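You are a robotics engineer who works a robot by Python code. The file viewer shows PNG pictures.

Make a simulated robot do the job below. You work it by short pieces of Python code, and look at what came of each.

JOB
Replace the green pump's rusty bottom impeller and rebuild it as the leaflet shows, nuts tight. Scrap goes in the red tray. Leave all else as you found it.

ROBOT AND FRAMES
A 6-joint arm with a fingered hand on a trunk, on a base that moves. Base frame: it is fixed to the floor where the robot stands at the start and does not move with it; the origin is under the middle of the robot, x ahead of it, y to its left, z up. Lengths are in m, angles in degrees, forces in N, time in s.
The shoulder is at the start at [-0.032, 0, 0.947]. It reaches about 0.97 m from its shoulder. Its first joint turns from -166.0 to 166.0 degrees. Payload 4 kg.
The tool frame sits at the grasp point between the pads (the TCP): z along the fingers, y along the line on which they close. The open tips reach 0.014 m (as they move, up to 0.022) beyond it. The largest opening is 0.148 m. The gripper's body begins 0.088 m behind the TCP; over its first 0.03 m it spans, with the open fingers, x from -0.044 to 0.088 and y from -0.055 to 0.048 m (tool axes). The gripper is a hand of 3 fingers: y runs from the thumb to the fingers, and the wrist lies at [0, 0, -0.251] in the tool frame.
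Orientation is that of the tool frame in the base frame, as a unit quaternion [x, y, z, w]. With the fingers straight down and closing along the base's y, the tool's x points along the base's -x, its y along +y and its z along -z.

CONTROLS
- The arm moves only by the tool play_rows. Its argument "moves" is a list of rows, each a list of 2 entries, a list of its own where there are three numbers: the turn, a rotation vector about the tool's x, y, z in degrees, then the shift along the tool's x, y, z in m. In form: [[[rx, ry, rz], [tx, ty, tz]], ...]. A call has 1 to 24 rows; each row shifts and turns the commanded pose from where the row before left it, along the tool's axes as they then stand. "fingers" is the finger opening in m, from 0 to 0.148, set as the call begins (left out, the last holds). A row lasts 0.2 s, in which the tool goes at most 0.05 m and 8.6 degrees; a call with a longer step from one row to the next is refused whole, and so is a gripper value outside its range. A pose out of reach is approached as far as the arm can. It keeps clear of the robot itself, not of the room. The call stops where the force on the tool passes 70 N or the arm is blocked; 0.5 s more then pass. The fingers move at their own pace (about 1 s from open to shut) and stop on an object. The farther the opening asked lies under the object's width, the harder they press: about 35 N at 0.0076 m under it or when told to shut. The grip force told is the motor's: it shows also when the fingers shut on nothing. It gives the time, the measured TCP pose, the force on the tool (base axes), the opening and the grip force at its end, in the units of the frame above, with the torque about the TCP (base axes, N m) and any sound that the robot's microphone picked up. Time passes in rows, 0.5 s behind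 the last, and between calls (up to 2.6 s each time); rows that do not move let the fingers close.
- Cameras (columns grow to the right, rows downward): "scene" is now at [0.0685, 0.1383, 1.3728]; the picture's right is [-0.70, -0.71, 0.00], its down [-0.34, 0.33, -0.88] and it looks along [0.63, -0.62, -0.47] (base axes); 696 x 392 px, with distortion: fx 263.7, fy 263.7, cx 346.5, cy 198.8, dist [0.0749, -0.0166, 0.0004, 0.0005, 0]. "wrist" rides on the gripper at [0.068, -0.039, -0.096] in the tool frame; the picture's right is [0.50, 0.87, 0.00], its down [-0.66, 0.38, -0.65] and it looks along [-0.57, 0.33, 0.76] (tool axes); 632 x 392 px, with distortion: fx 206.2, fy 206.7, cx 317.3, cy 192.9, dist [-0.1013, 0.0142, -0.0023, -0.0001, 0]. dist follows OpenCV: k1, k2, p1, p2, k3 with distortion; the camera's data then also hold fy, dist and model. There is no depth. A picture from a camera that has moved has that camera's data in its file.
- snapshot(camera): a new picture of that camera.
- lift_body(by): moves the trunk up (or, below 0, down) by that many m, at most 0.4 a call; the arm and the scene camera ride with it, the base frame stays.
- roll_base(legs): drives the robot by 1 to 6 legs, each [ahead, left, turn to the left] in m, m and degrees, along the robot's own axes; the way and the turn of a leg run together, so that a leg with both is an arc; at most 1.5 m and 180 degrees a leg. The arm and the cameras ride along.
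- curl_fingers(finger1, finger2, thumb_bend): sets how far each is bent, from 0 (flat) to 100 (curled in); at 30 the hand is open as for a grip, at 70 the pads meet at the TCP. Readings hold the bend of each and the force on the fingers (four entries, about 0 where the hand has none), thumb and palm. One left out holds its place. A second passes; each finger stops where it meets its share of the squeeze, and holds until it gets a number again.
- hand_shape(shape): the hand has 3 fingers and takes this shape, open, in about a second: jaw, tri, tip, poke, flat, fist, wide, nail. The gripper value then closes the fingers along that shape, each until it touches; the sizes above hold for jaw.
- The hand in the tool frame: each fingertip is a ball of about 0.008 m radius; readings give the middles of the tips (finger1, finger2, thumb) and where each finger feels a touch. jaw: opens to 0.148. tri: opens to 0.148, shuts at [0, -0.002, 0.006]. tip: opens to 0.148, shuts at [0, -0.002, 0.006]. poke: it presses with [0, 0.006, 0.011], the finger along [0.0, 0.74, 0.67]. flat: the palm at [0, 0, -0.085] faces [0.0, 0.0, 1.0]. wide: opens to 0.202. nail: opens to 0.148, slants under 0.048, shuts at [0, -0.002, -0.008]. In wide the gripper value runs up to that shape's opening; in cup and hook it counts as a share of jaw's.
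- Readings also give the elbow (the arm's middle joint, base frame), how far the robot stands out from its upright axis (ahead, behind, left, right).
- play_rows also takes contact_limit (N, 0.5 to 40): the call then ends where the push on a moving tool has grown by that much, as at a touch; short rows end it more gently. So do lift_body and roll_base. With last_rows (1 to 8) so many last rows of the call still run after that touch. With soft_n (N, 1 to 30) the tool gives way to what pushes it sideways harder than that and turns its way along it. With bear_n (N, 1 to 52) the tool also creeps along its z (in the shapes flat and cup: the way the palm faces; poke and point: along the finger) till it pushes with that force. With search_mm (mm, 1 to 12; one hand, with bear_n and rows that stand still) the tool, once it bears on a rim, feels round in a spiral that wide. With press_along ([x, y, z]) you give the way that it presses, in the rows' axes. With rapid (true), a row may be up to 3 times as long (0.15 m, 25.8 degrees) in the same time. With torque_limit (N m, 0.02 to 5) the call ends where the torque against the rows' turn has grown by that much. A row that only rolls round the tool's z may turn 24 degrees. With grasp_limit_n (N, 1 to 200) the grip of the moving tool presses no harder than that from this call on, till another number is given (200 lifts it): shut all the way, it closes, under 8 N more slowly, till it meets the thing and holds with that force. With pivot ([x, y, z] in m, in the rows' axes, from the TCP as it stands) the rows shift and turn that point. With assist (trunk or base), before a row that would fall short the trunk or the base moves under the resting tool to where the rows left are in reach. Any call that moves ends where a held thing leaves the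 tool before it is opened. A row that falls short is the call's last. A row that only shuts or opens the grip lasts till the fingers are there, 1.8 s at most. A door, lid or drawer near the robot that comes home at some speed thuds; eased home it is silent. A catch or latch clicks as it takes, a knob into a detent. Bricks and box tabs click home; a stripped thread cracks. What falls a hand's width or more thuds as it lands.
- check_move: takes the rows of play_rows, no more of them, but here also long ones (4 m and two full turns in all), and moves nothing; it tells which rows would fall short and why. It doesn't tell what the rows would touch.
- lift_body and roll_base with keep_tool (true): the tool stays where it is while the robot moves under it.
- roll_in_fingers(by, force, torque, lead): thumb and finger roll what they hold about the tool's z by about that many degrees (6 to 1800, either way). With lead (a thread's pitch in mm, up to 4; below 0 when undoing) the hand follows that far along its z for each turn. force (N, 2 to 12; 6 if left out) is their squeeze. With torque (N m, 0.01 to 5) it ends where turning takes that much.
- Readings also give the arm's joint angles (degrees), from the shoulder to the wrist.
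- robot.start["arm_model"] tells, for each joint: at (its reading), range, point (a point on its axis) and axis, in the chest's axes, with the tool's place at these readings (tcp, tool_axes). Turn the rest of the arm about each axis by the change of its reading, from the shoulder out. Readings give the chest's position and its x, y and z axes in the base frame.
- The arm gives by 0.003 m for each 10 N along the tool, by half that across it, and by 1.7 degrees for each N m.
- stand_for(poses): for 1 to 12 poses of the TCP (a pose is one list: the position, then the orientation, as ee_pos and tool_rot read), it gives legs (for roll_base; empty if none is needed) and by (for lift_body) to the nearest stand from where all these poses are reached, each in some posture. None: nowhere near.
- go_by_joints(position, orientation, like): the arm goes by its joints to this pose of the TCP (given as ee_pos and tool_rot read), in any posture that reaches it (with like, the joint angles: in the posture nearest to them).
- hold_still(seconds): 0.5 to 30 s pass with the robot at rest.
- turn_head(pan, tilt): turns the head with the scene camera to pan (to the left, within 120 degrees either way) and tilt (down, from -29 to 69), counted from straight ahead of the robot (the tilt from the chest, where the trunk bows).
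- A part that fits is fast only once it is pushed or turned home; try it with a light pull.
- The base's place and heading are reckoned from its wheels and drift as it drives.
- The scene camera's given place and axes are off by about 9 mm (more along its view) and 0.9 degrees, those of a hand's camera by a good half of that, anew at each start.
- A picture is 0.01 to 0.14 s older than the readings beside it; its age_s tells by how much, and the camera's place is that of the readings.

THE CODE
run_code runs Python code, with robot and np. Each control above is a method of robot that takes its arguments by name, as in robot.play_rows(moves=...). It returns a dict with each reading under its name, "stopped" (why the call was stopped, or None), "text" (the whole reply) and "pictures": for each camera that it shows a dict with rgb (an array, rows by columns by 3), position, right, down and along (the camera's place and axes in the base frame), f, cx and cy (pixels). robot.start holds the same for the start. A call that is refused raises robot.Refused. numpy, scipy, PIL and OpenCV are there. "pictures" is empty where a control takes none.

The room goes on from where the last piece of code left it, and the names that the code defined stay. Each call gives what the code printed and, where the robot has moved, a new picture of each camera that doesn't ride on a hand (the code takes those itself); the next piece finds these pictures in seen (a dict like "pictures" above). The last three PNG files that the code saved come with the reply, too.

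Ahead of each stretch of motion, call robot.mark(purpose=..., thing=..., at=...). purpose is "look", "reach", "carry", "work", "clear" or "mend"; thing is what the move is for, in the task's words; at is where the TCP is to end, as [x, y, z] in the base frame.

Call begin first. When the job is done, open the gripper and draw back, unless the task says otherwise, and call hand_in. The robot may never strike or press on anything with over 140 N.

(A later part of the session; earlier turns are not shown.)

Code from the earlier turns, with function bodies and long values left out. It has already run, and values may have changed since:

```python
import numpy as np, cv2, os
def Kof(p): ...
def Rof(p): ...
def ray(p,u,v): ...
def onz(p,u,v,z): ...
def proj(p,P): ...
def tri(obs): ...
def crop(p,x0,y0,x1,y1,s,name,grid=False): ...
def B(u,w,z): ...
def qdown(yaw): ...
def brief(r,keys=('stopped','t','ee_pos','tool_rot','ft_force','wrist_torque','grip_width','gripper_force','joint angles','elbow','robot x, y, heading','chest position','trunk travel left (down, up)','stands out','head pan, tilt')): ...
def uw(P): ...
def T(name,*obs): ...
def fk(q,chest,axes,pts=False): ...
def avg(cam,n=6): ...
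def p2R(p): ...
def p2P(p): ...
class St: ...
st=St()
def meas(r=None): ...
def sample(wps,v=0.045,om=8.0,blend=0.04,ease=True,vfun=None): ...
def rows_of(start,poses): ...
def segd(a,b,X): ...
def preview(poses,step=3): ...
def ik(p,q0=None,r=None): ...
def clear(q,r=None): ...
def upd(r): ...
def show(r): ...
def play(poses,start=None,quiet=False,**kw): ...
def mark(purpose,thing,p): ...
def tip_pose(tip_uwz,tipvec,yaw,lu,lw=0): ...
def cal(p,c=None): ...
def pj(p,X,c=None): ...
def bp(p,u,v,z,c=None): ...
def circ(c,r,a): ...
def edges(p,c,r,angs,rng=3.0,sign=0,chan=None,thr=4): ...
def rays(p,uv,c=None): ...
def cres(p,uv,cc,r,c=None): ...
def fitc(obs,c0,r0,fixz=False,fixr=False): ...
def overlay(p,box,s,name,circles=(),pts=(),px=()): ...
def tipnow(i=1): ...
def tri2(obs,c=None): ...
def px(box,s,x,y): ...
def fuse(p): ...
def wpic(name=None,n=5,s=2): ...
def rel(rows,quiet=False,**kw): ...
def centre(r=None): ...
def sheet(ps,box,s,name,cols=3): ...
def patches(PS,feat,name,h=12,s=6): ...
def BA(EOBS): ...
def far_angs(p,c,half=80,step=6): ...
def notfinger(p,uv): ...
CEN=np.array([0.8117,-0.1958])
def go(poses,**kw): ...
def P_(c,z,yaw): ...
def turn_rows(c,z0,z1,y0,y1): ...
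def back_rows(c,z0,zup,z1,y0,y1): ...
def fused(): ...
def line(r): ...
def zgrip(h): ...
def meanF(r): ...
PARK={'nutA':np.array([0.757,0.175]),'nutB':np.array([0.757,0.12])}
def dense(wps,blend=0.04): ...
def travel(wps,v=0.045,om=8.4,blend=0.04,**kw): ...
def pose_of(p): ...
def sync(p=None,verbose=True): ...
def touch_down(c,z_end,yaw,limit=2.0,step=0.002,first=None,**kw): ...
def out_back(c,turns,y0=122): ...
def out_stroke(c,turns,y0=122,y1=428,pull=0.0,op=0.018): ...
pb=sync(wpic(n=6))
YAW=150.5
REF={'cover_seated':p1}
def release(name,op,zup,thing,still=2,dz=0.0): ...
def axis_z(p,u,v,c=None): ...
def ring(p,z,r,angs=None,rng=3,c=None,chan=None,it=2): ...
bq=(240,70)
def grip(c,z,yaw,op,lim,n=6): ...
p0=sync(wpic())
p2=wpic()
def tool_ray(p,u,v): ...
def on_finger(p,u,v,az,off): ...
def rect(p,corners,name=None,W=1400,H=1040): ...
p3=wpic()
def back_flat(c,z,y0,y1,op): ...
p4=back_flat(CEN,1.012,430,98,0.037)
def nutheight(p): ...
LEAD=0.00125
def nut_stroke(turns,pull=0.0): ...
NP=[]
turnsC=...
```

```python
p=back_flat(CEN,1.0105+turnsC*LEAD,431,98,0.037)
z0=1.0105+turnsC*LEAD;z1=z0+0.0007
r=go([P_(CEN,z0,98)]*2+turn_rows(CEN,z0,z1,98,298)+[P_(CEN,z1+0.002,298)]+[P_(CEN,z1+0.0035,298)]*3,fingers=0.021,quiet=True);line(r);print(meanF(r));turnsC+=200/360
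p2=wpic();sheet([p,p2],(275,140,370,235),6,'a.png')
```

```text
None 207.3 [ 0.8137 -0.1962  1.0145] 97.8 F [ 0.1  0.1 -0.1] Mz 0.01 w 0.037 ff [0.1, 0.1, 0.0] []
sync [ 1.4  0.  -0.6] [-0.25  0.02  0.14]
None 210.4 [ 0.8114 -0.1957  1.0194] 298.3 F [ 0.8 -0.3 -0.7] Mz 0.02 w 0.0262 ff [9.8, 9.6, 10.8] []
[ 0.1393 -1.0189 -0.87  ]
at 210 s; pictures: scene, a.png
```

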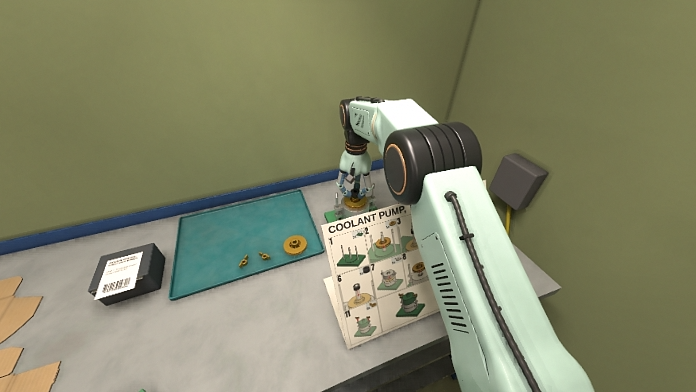

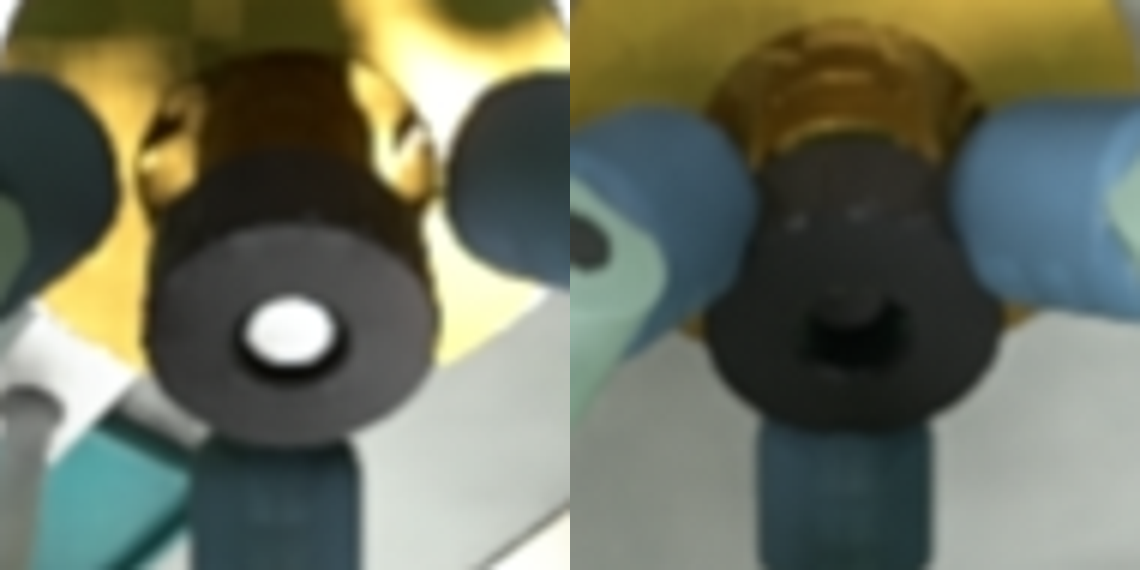

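```python
def sample(wps,v=0.045,om=8.0,blend=0.04,ease=True,vfun=None):
    D=dense(wps,blend);d=np.diff(D,axis=0)
    vv=np.array([vfun(p) for p in D[1:]]) if vfun else v
    c=np.maximum(np.linalg.norm(d[:,:3],axis=1)/vv,np.linalg.norm(d[:,3:],axis=1)/om);S=np.r_[0,np.cumsum(c+1e-12)];tot=S[-1]
    if ease and tot>2.5:
        n=int(np.ceil(tot+1.65));w=np.ones(n);w[0]=.5;w[-2]=.6;w[-1]=.25
    elif ease and tot>1.2:
        n=int(np.ceil(tot+1.0));w=np.ones(n);w[0]=w[-1]=.5
    else:
        n=max(1,int(np.ceil(tot-1e-6)));w=np.ones(n)
    s=np.cumsum(w)/w.sum()*tot
    return np.array([np.interp(s,S,D[:,k]) for k in range(6)]).T
c=PARK['sl3'];mark('carry','shaft nut',P_(c,0.898,230))
r=go([P_(CEN,z,298) for z in np.arange(1.023,1.0395,0.004)],contact_limit=4)
assert not r['stopped']
p=sync(wpic());REF['nut_up']=p
r=travel([P_(CEN,1.075,296),P_((0.78,0.05),1.07,262),P_(c,0.99,234),P_(c,0.915,230)],v=0.042,blend=[0.015,0.12,0.05])
p=sync(wpic())
r=touch_down(c,0.888,230,limit=2,first=0.906)
p=wpic('w.png');print(pose_of(p))
```

```text
stop: None t 211.8 pose [ 0.8109 -0.1968  1.0398] [298.3  -0.   -0.1] F [ 0.7  0.2 -0.5] M [-0.04  0.01  0.04] w 0.0262 gf 12.3 bend [64.0, 64.0, 63.0] ff [10.2, 9.5, 0.0, 0.0, 10.7, 0.0] q [5.2, 47.0, 0.0, 52.8, 0.5, 74.3, -34.1]
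    touch: [[0.0135, 0.0072, 0.005], [-0.0128, 0.0069, 0.0047], [0.0003, -0.0136, 0.005]] | joints allow a turn about the tool's z of: [200.0, -130.0]
sync [ 0.5 -0.5  1.1] [ 0.17  0.02 -0.1 ]
stop: None t 215.6 pose [0.6689 0.26   0.911 ] [230.    0.1  -0.1] F [0.6 0.2 0. ] M [0.05 0.01 0.01] w 0.0263 gf 12.2 bend [64.0, 64.0, 63.0] ff [9.6, 9.4, 0.0, 0.0, 11.3, 0.1] q [-37.7, 53.6, 0.0, 64.2, -4.3, 57.7, 79.3]
    touch: [[0.0128, 0.0063, 0.0049], [-0.0131, 0.0063, 0.0046], [0.0, -0.0146, 0.0052]] | joints allow a turn about the tool's z of: [90.0, -250.0]
sync [-1.5 -0.7 -2.7] [-0.06  0.01 -0.13]
stop: stopped in row 10: the force on the tool changed by as much as was asked; the commanded pose now lies on the row's line, as far along as the tool got t 218.1 pose [0.6714 0.2593 0.8946] [230.    0.1  -0.1] F [0.2 0.3 0.6] M [-0.04  0.04  0.01] w 0.0263 gf 11.5 bend [64.0, 64.0, 63.0] ff [10.7, 9.4, 0.0, 0.0, 11.6, 0.0] q [-37.6, 55.3, 0.0, 63.8, -4.4, 56.4, 79.2]
    touch: [[0.013, 0.0074, 0.0065], [-0.0131, 0.0069, 0.0049], [0.0003, -0.0152, 0.0059]] | joints allow a turn about the tool's z of: [90.0, -250.0] | stopped in row 10: the force on the tool changed by as much as was asked; the commanded pose now lies on the row's line, as far along as the tool got
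[  0.6718   0.2597   0.895  230.0016   0.0148  -0.1055]
at 218 s; pictures: scene, w.png
```

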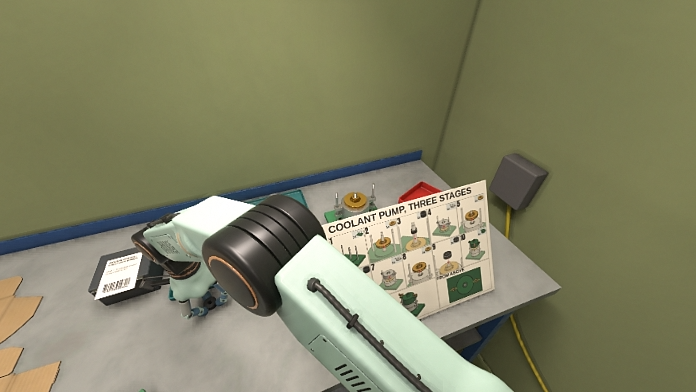

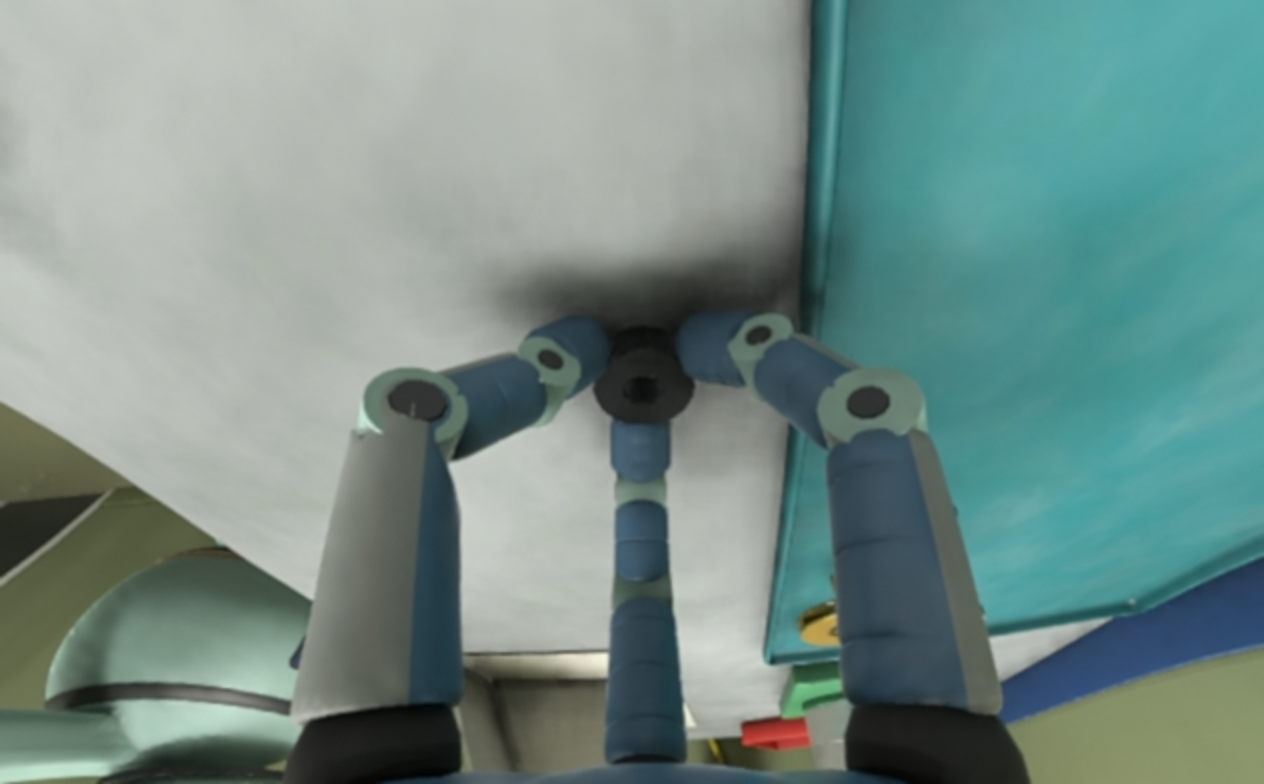

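```python
p=release('nut',0.044,0.93,'shaft nut',dz=0.001)
mark('reach','top impeller',P_(CEN,1.05,YAW))
r=travel([P_((0.69,0.235),1.0,222),P_((0.78,0.05),1.07,180),P_(CEN+[0,0.02],1.072,YAW),P_(CEN,1.055,YAW)],blend=[0.04,0.12,0.02],fingers=0.080)
p=sync(wpic('w.png',n=8));Q2=p;crop(p,240,70,410,220,7,'b.png')
crop(pb,240,180,340,260,12,'a.png')
```

```text
None 219.2 [0.6718 0.2597 0.9308] 230.0 F [-0.3  0.3 -0.7] Mz 0.0 w 0.0442 ff [0.0, 0.1, 0.1] []
sync [-0.1 -0.3  1.1] [-0.01  0.11 -0.08]
stop: None t 222.6 pose [ 0.8134 -0.1937  1.0536] [150.5   0.    0.2] F [-0.4  0.2  0.8] M [-0.02  0.    0.02] w 0.0794 gf 0.1 bend [48.0, 49.0, 49.0] ff [0.0, 0.1, 0.1, 0.0, 0.0, 0.0] q [5.1, 47.4, 0.0, 49.8, 0.8, 77.1, 113.6]
    joints allow a turn about the tool's z of: [50.0, -280.0]
sync [ 1.7  2.1 -1.6] [-0.07 -0.07  0.27]
at 223 s; pictures: scene, w.png, b.png, a.png
```

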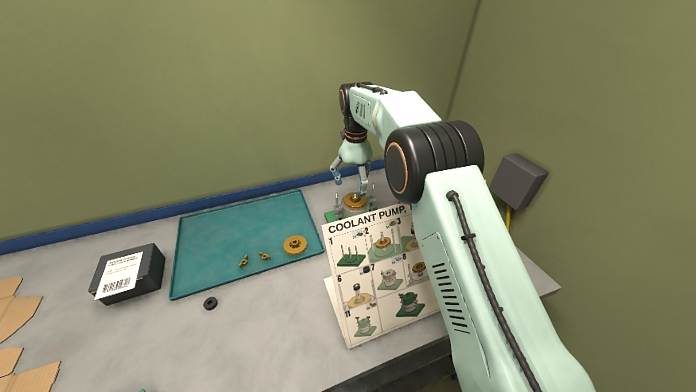

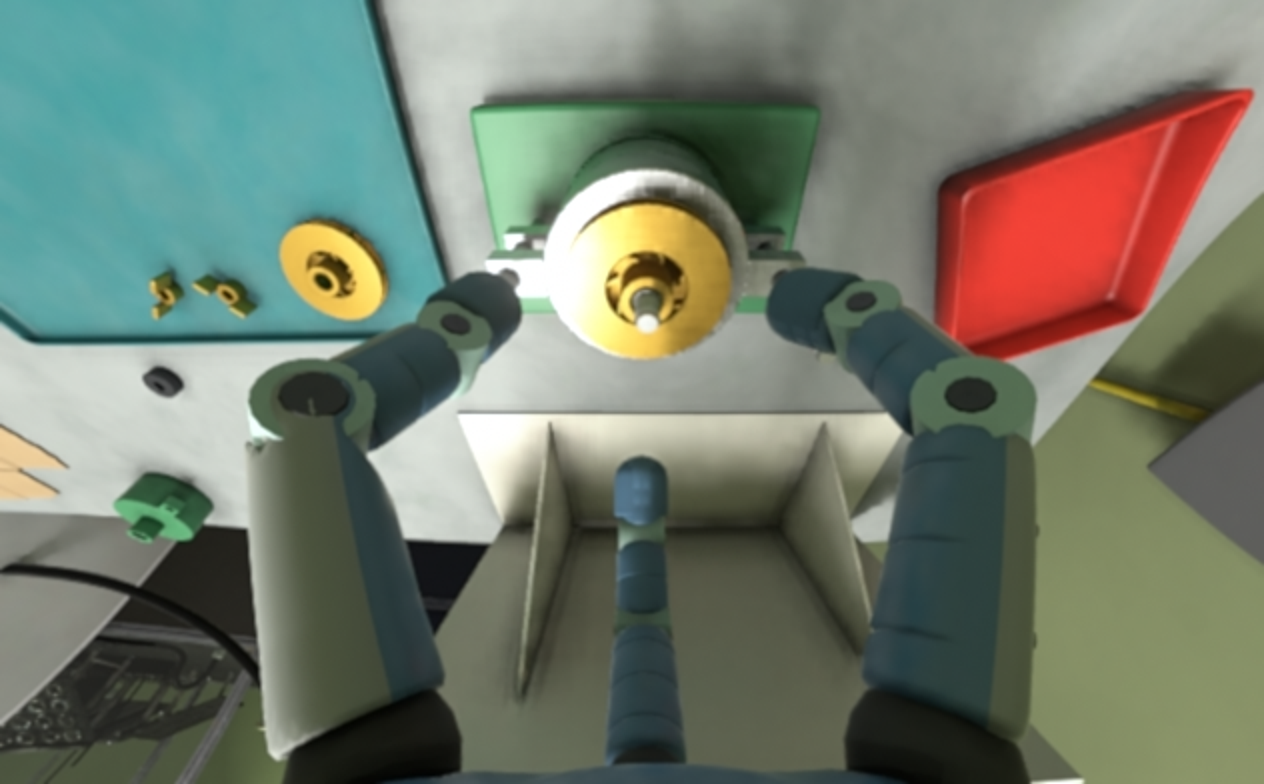

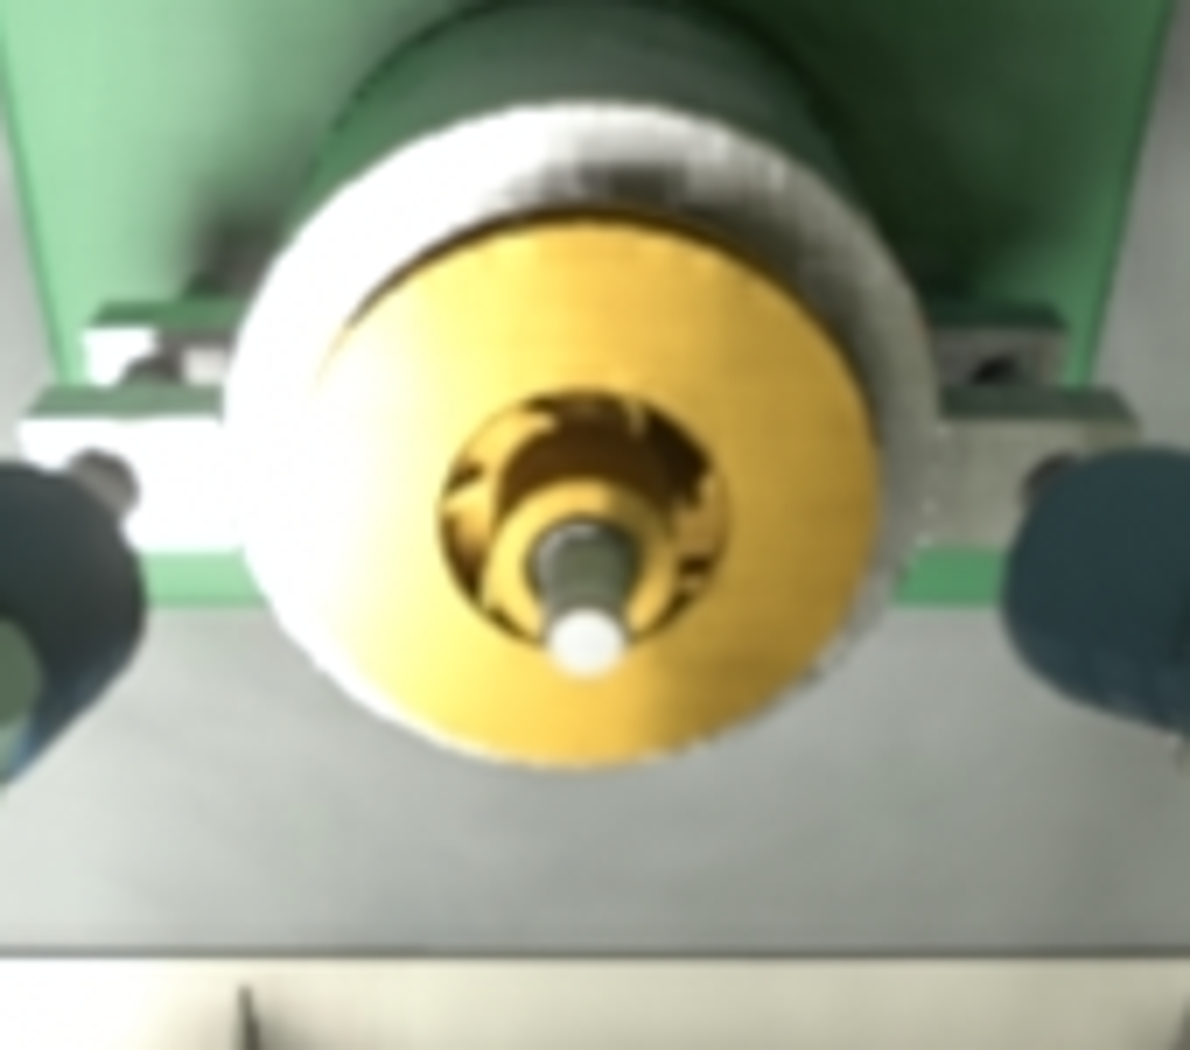

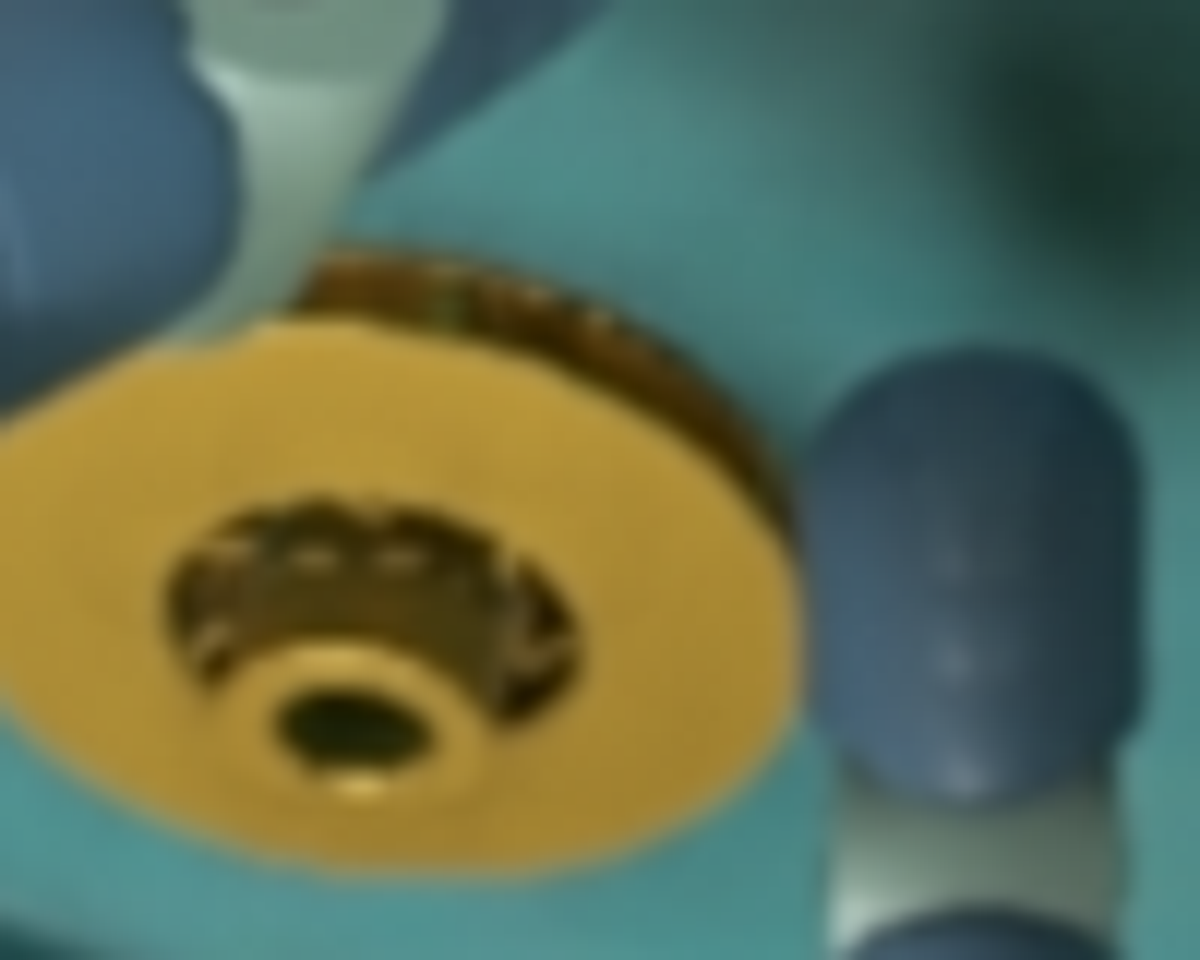

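```python
print('tip',axis_z(Q2,*px(bq,7,586,644)),'hub',axis_z(Q2,*px(bq,7,583,567)),'eye',axis_z(Q2,*px(bq,7,584,521)))
mark('reach','top impeller',P_(CEN,0.993,YAW))
r=travel([P_(CEN,1.035,YAW),P_(CEN,1.004,YAW)],v=0.02,blend=0.01)
p=sync(wpic())
r=touch_down(CEN,0.986,YAW,limit=2,first=0.999,step=0.0015);print(r['fingertips'])
p0=sync(wpic())
```

```text
tip [ 0.8117 -0.1952  1.0132] hub [ 0.8117 -0.1951  0.9967] eye [ 0.8117 -0.1954  0.9855]
stop: None t 223.8 pose [ 0.8116 -0.1963  1.0014] [150.5   0.    0.2] F [ 0.1 -0.9 -0.8] M [0.01 0.03 0.03] w 0.0794 gf 0.1 bend [48.0, 49.0, 49.0] ff [0.0, 0.1, 0.0, 0.0, 0.0, 0.0] q [5.2, 49.2, 0.0, 54.8, 0.8, 70.3, 113.4]
    joints allow a turn about the tool's z of: [60.0, -280.0]
sync [ 0.2 -0.  -1.3] [-0.02 -0.11  0.24]
stop: None t 226.1 pose [ 0.8116 -0.1971  0.9866] [151.    0.2  -0.5] F [0.1 0.4 1.1] M [ 0.05 -0.05 -0.02] w 0.0795 gf 0.0 bend [48.0, 49.0, 49.0] ff [0.0, 0.4, 0.0, 0.0, 0.8, 0.0] q [5.1, 49.6, 0.0, 56.5, 0.2, 67.8, 113.2]
    touch: [-, -, [-0.0003, -0.0462, 0.0129]] | joints allow a turn about the tool's z of: [60.0, -280.0]
[[0.0409, 0.0242, 0.0059], [-0.042, 0.0242, 0.0062], [0.0004, -0.0483, 0.0062]]
sync [ 0.4 -1.3  1.6] [ 0.48  0.22 -0.41]
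at 226 s; pictures: scene
```

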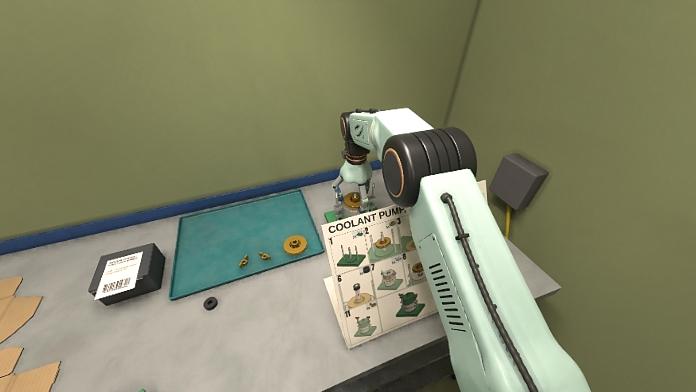

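```python
r=grip(CEN,0.9893,YAW,0.058,15,n=7)
p1=wpic();print(pose_of(p1));REF['imp3_seated']=p1
sheet([p0,p1],(220,100,430,270),3.8,'a.png')
```

```text
stop: None t 227.5 pose [ 0.8113 -0.1967  0.9888] [150.5   0.1  -0. ] F [ 0.6 -1.   2.8] M [-0.14 -0.05  0.01] w 0.0657 gf 14.8 bend [53.0, 53.0, 52.0] ff [14.2, 12.8, 0.1, 0.1, 11.9, 0.0] q [5.2, 49.6, 0.0, 56.2, 0.5, 68.3, 113.5]
    mean force: [-0.11, -0.9, 2.27] | touch: [[0.0307, 0.019, 0.0078], [-0.0311, 0.0172, 0.0063], [-0.0016, -0.0361, 0.0044]] | joints allow a turn about the tool's z of: [50.0, -280.0]
   tips [[0.0355, 0.0196, 0.0048], [-0.0353, 0.02, 0.0054], [0.0002, -0.0398, 0.0051]] (array([-0.    ,  0.0005]), 0.04031369768571405) [ 0.2241 -0.8786  2.27  ]
[  0.8113  -0.1965   0.9895 150.467    0.0609  -0.0277]
at 228 s; pictures: scene, a.png
```

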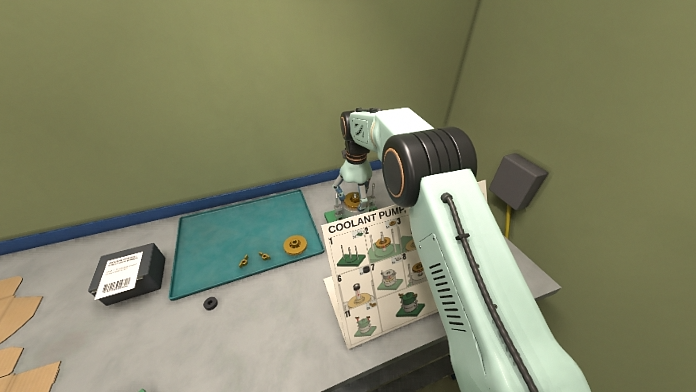

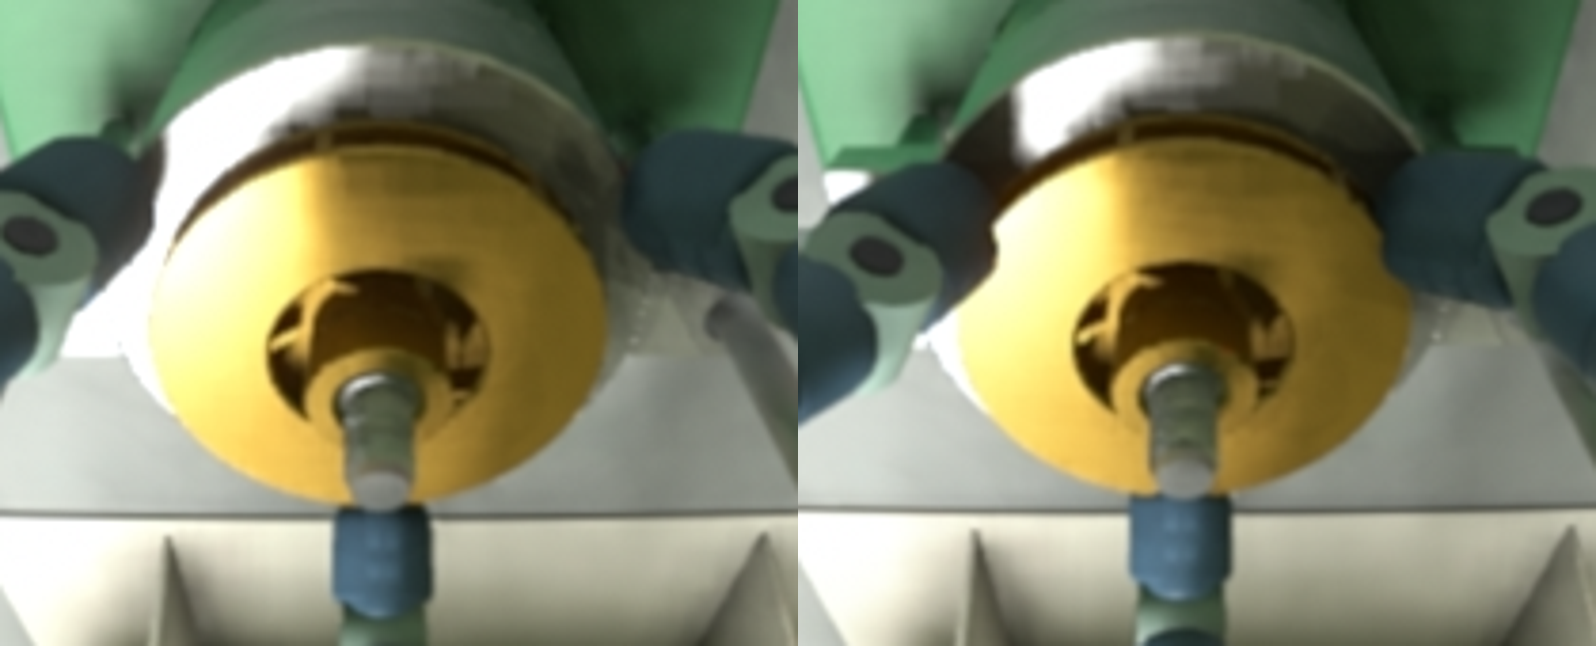

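```python
mark('carry','top impeller',P_(CEN,1.06,YAW))
r=go([P_(CEN,z,YAW) for z in np.arange(0.992,1.013,0.004)],contact_limit=9);print(r['fingertips'])
p2=wpic();print(pose_of(p2))
if not r['stopped']:
    r=go([P_(CEN,z,YAW) for z in np.arange(1.0165,1.035,0.0045)],contact_limit=6)
    p3=wpic();print(pose_of(p3));REF['imp3_up']=p3
    sheet([p2,p3],(220,100,430,270),3.8,'a.png')
else: sheet([p1,p2],(220,100,430,270),3.8,'a.png')
```

```text
stop: None t 229.1 pose [ 0.8121 -0.1969  1.0103] [150.5  -0.1   0.1] F [-0.8  0.9 -0.9] M [-0.03 -0.02  0.  ] w 0.0652 gf 14.9 bend [53.0, 53.0, 52.0] ff [12.6, 13.2, 0.0, 0.0, 12.8, 0.0] q [5.2, 48.5, 0.0, 54.7, 0.7, 71.0, 113.4]
    touch: [[0.0298, 0.0182, 0.0066], [-0.0304, 0.017, 0.0049], [-0.0013, -0.036, 0.0051]] | joints allow a turn about the tool's z of: [50.0, -280.0]
[[0.0349, 0.0195, 0.0054], [-0.0353, 0.02, 0.0054], [0.0002, -0.0398, 0.0051]]
[  0.8115  -0.1962   1.0111 150.4522  -0.0648   0.1321]
stop: None t 230.5 pose [ 0.8104 -0.1976  1.0322] [150.5  -0.1   0.1] F [-0.3 -0.1 -1.6] M [0.02 0.03 0.02] w 0.0652 gf 15.1 bend [53.0, 53.0, 52.0] ff [12.6, 13.6, 0.0, 0.0, 13.3, 0.0] q [5.3, 47.4, 0.0, 53.1, 0.7, 73.7, 113.4]
    touch: [[0.0296, 0.0183, 0.0061], [-0.0313, 0.0167, 0.005], [-0.0011, -0.0359, 0.0048]] | joints allow a turn about the tool's z of: [50.0, -280.0]
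[  0.8105  -0.1967   1.0335 150.4199  -0.058    0.1163]
at 231 s; pictures: scene, a.png
```

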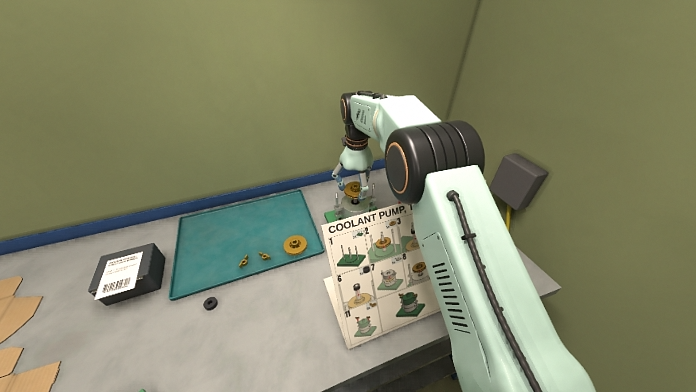

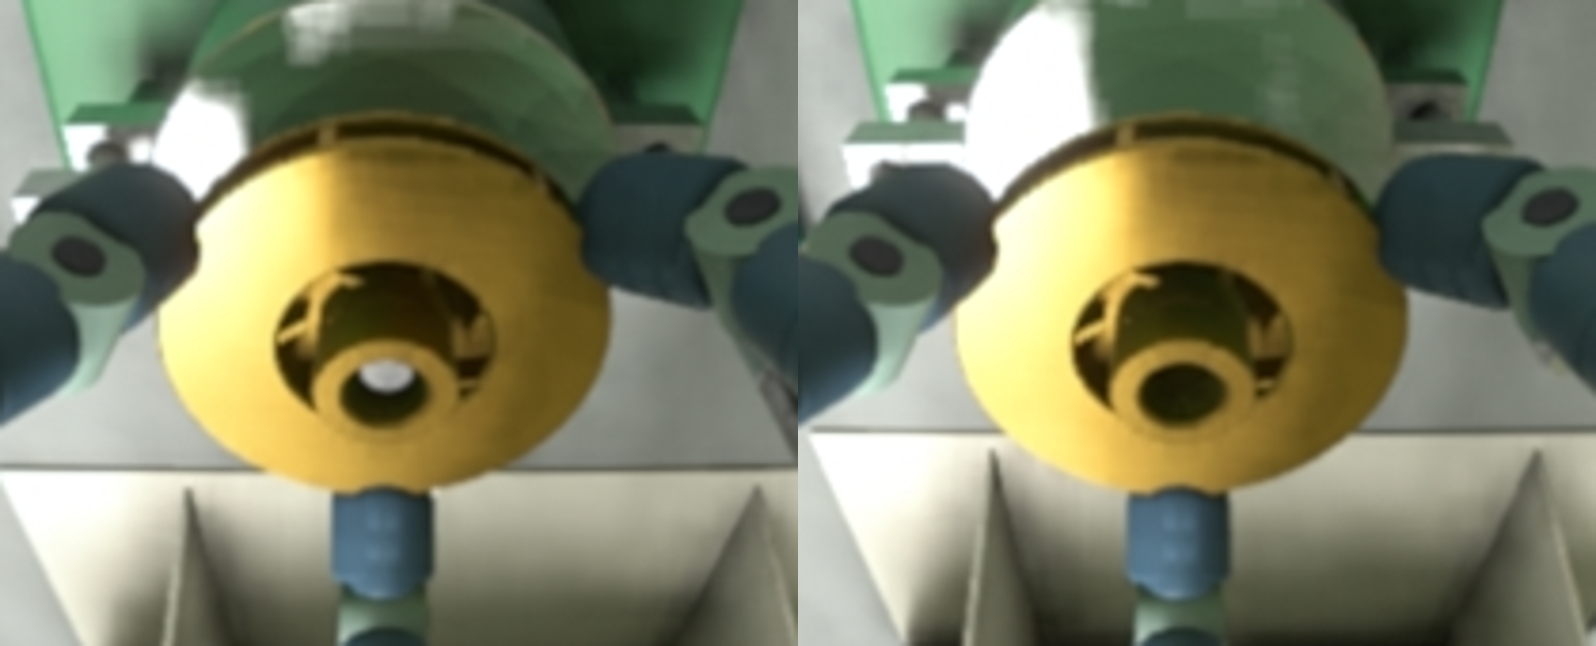

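```python
def to_park(name,thing,zt,yaw=180,lim=2,zc=1.072):
    c=PARK[name];mark('carry',thing,P_(c,zt,yaw))
    via=(0.77,0.07) if c[0]>0.6 else (0.75,0.12)
    wps=([P_(CEN,zc,YAW)] if st.cmd[2]<zc-0.01 else [])+[P_(via,zc,YAW+0.4*(yaw-YAW)),P_(c,1.01,yaw),P_(c,zt+0.018,yaw)]
    r=travel(wps,v=0.042,blend=[0.012,0.13,0.05][-(len(wps)-1):],quiet=True);line(r)
    sync(wpic())
    r=touch_down(c,zt-0.008,yaw,limit=lim,first=zt+0.008,quiet=True);line(r)
    return r
def to_pump(op,z=1.06,thing=''):
    s=st.cmd;c=s[:2];mark('reach',thing,P_(CEN,z,YAW))
    via=np.array((0.77,0.07) if c[0]>0.6 else (0.75,0.12));d=(via-c)/np.linalg.norm(via-c)
    r=travel([P_(c+d*0.02,max(1.0,s[2]+0.04),s[3]),P_(via,1.075,YAW+0.4*(s[3]-YAW)),P_(CEN+[0,0.02],1.075,YAW),P_(CEN,z,YAW)],blend=[0.04,0.13,0.02],fingers=op,quiet=True);line(r)
    return sync(wpic(n=8))
sync(p3)
r=to_park('imp3','top impeller',0.896)
assert r['stopped']
p=release('imp3',0.088,0.94,'top impeller',dz=0.001);crop(p,160,60,480,280,3,'a.png')
Q3=to_pump(0.108,thing='upper casing');crop(Q3,0,0,632,392,2,'w.png');crop(Q3,240,70,410,220,7,'b.png')
```

```text
sync [-1.2 -0.9 -1. ] [-0.08 -0.06  0.12]
None 234.6 [0.4766 0.1255 0.9146] 180.1 F [-0.5 -0.7 -1.7] Mz -0.02 w 0.0646 ff [12.4, 13.0, 13.5] []
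sync [1.3 0.2 0.4] [ 0.01 -0.28 -0.08]
stopped in row 9: the force on the tool changed by as much as was asked; the commanded pose now lies on the row's line, as far along as the tool got 236.8 [0.4755 0.1262 0.8961] 180.0 F [-0.2  0.3 -0.9] Mz 0.02 w 0.065 ff [12.4, 14.6, 13.3] []
None 238.1 [0.4756 0.1264 0.94  ] 180.0 F [-0.1 -0.4  0.5] Mz 0.0 w 0.0881 ff [0.0, 0.1, 0.1] []
sync [-0.1  0.2  0. ] [-0.05  0.13 -0.27]
None 241.8 [ 0.8124 -0.1974  1.0597] 150.4 F [-0.4 -0.4 -0.7] Mz -0.01 w 0.1057 ff [0.0, 0.0, 0.0] []
sync [ 0.6 -1.6 -0.5] [-0.18 -0.18  0.01]
at 242 s; pictures: scene, a.png, w.png, b.png
```

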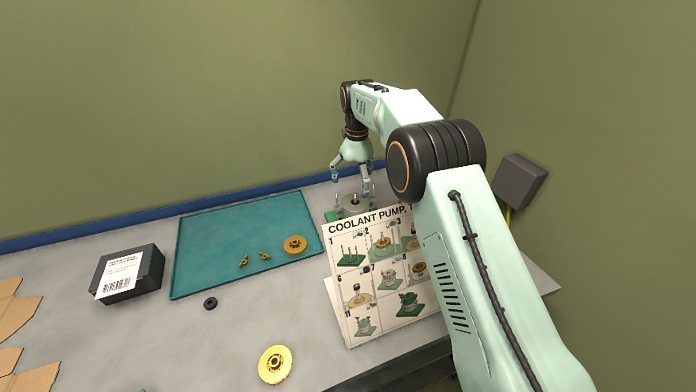

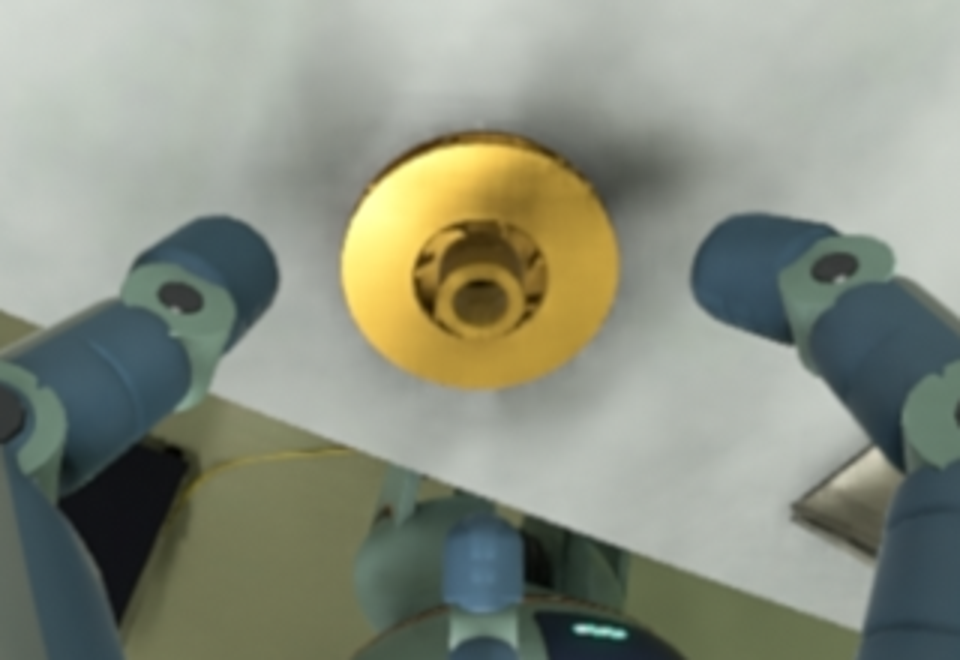

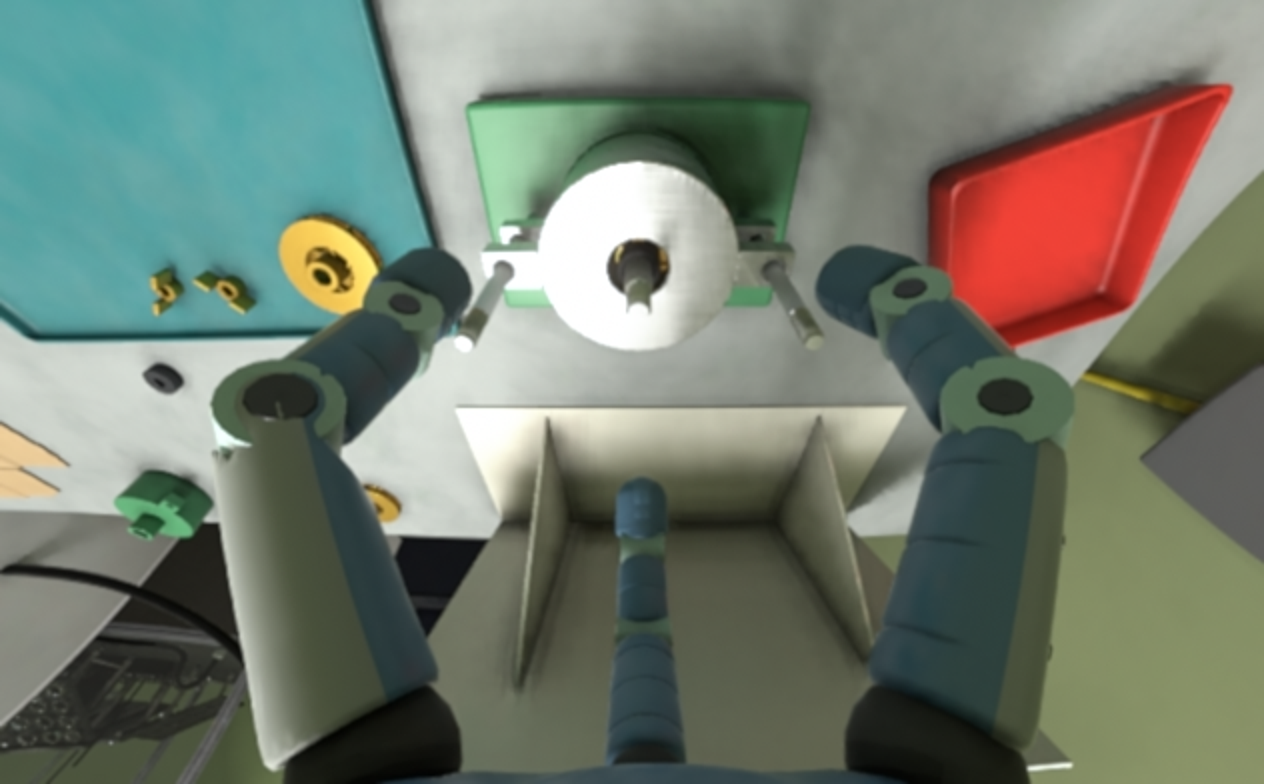

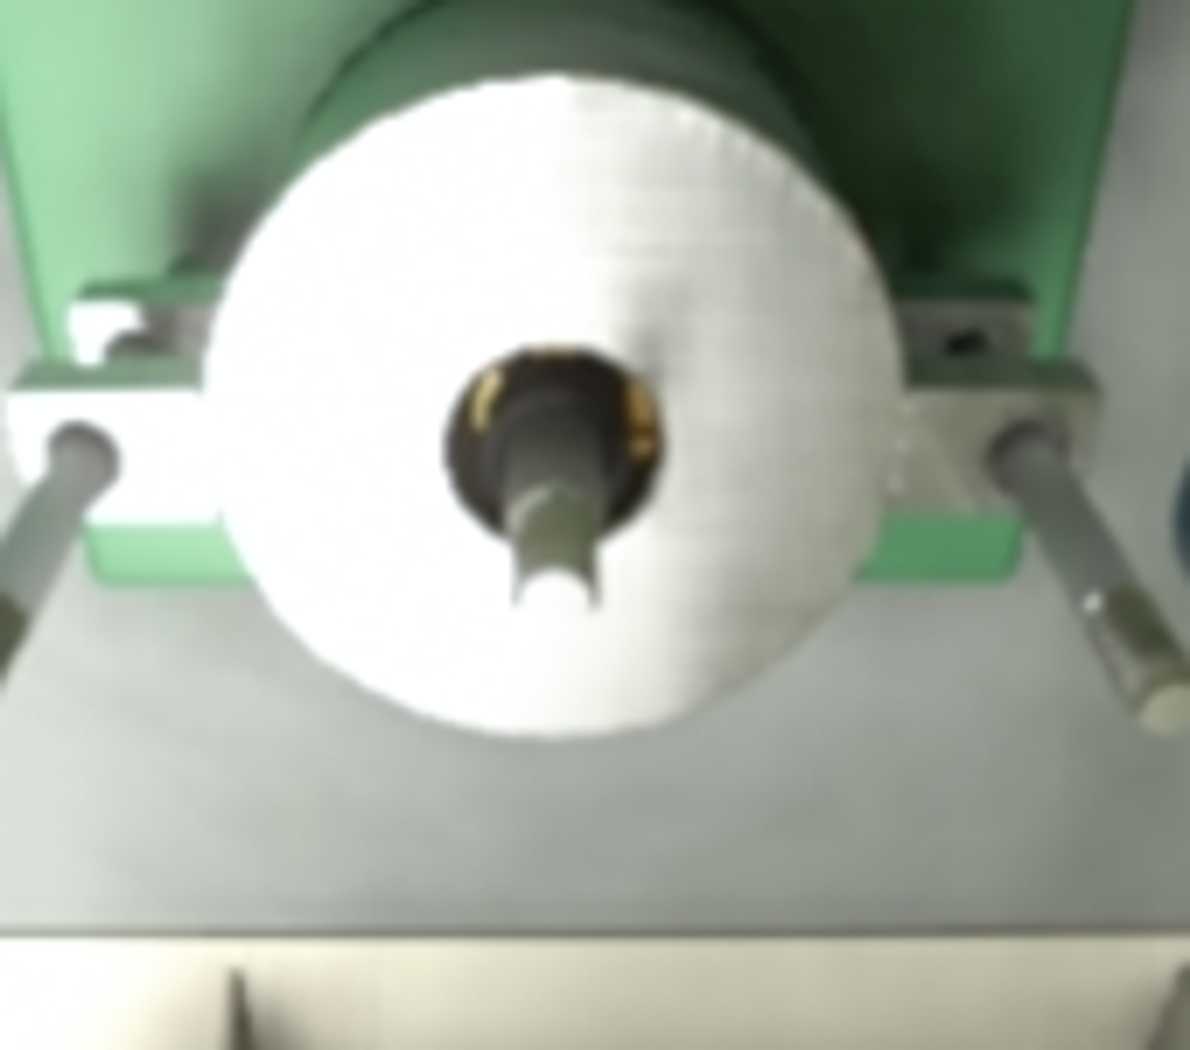

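```python
def lift_slow(z_to,limit,step=0.005,yaw=YAW,c=None):
    c=CEN if c is None else c
    z0=st.cmd[2];n=int(np.ceil((z_to-z0)/step));r=go([P_(c,z,yaw) for z in np.linspace(z0,z_to,n+1)[1:]],contact_limit=limit);return r
mark('reach','upper casing',P_(CEN,0.966,YAW))
r=travel([P_(CEN,1.04,YAW),P_(CEN,0.967,YAW)],v=0.025,blend=0.01)
p0=sync(wpic())
r=grip(CEN,0.966,YAW,0.075,30,n=7)
p1=wpic('w.png');print(pose_of(p1));REF['casing2_seated']=p1
```

```text
stop: None t 243.4 pose [ 0.8102 -0.195   0.9656] [150.4  -0.1   0. ] F [ 0.4 -0.4 -0.3] M [ 0.01 -0.03  0.  ] w 0.1057 gf 0.1 bend [41.0, 41.0, 42.0] ff [0.0, 0.0, 0.0, 0.1, 0.1, 0.0] q [5.1, 51.2, 0.0, 57.2, 0.6, 65.9, 113.7]
    joints allow a turn about the tool's z of: [60.0, -280.0]
sync [-0.8  0.6 -1.3] [-0.17 -0.13  0.07]
stop: None t 244.8 pose [ 0.8111 -0.1959  0.9645] [151.   -0.1   0. ] F [-1.3 -2.3  0.4] M [-0.06  0.03  0.01] w 0.0837 gf 30.3 bend [48.0, 47.0, 47.0] ff [25.9, 26.6, 0.1, 0.0, 23.3, 0.0] q [5.1, 51.4, 0.0, 56.8, 0.5, 66.1, 113.2]
    mean force: [-1.4, -1.16, -0.01] | touch: [[0.0393, 0.0217, 0.0061], [-0.0398, 0.0221, 0.0064], [-0.0007, -0.0466, 0.0063]] | joints allow a turn about the tool's z of: [60.0, -280.0]
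   tips [[0.0427, 0.0242, 0.0057], [-0.0443, 0.0253, 0.0059], [-0.0007, -0.0514, 0.0069]] (array([-0.0011, -0.0009]), 0.050502768216290135) [-0.8835 -1.589  -0.01  ]
[  0.8115  -0.1961   0.9649 150.8626  -0.1631  -0.0378]
at 245 s; pictures: scene, w.png
```

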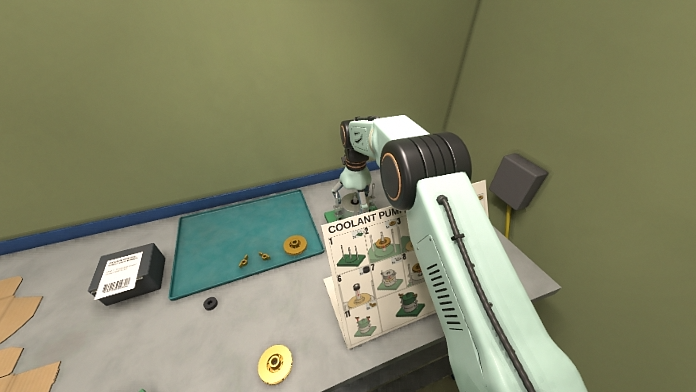

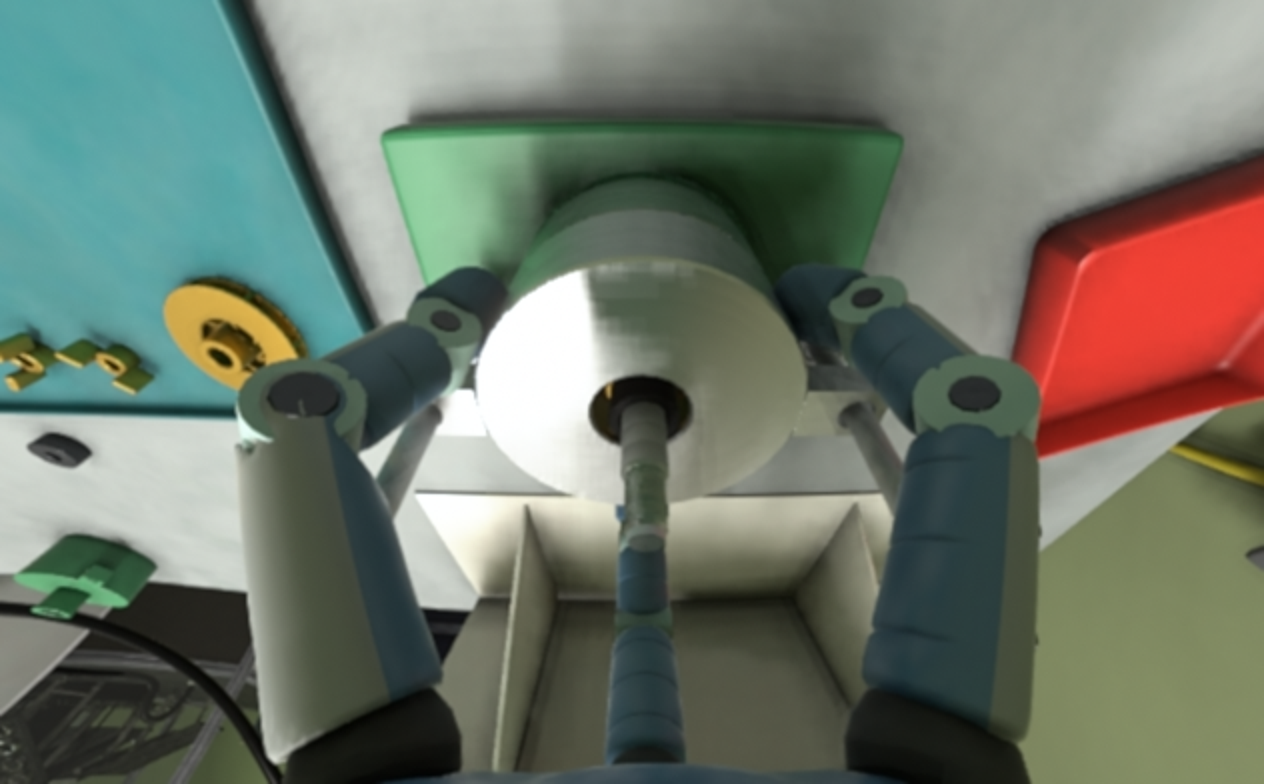

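```python
mark('carry','upper casing',P_(CEN,1.075,YAW))
r=lift_slow(1.024,14)
p2=wpic('a.png');print(pose_of(p2));REF['casing2_flush']=p2
if not r['stopped']:
    r=lift_slow(1.046,8)
    p3=wpic('w.png');print(pose_of(p3));REF['casing2_up']=p3
```

```text
stop: None t 247.6 pose [ 0.812  -0.1963  1.0229] [151.   -0.1   0.1] F [ 1.4 -0.9 -5.7] M [-0.03 -0.01  0.05] w 0.0836 gf 29.8 bend [48.0, 47.0, 47.0] ff [25.8, 27.6, 0.0, 0.1, 24.7, 0.0] q [5.2, 47.9, 0.0, 53.8, 0.6, 72.5, 113.1]
    touch: [[0.038, 0.022, 0.006], [-0.0401, 0.0217, 0.0065], [-0.0001, -0.0461, 0.0061]] | joints allow a turn about the tool's z of: [60.0, -280.0]
[  0.8117  -0.1962   1.023  150.9047  -0.0982   0.0841]
stop: None t 249.0 pose [ 0.8108 -0.1944  1.0447] [150.9  -0.1   0.1] F [ 1.1  0.2 -5.1] M [-0.    0.01  0.  ] w 0.0836 gf 29.5 bend [48.0, 47.0, 47.0] ff [25.1, 28.0, 0.1, 0.0, 25.4, 0.1] q [5.1, 46.9, 0.0, 52.0, 0.6, 75.4, 113.3]
    touch: [[0.0387, 0.0222, 0.0068], [-0.041, 0.0219, 0.0063], [0.0001, -0.0452, 0.0061]] | joints allow a turn about the tool's z of: [60.0, -280.0]
[  0.8111  -0.1944   1.0456 150.8055  -0.1491   0.0709]
at 249 s; pictures: scene, a.png, w.png
```

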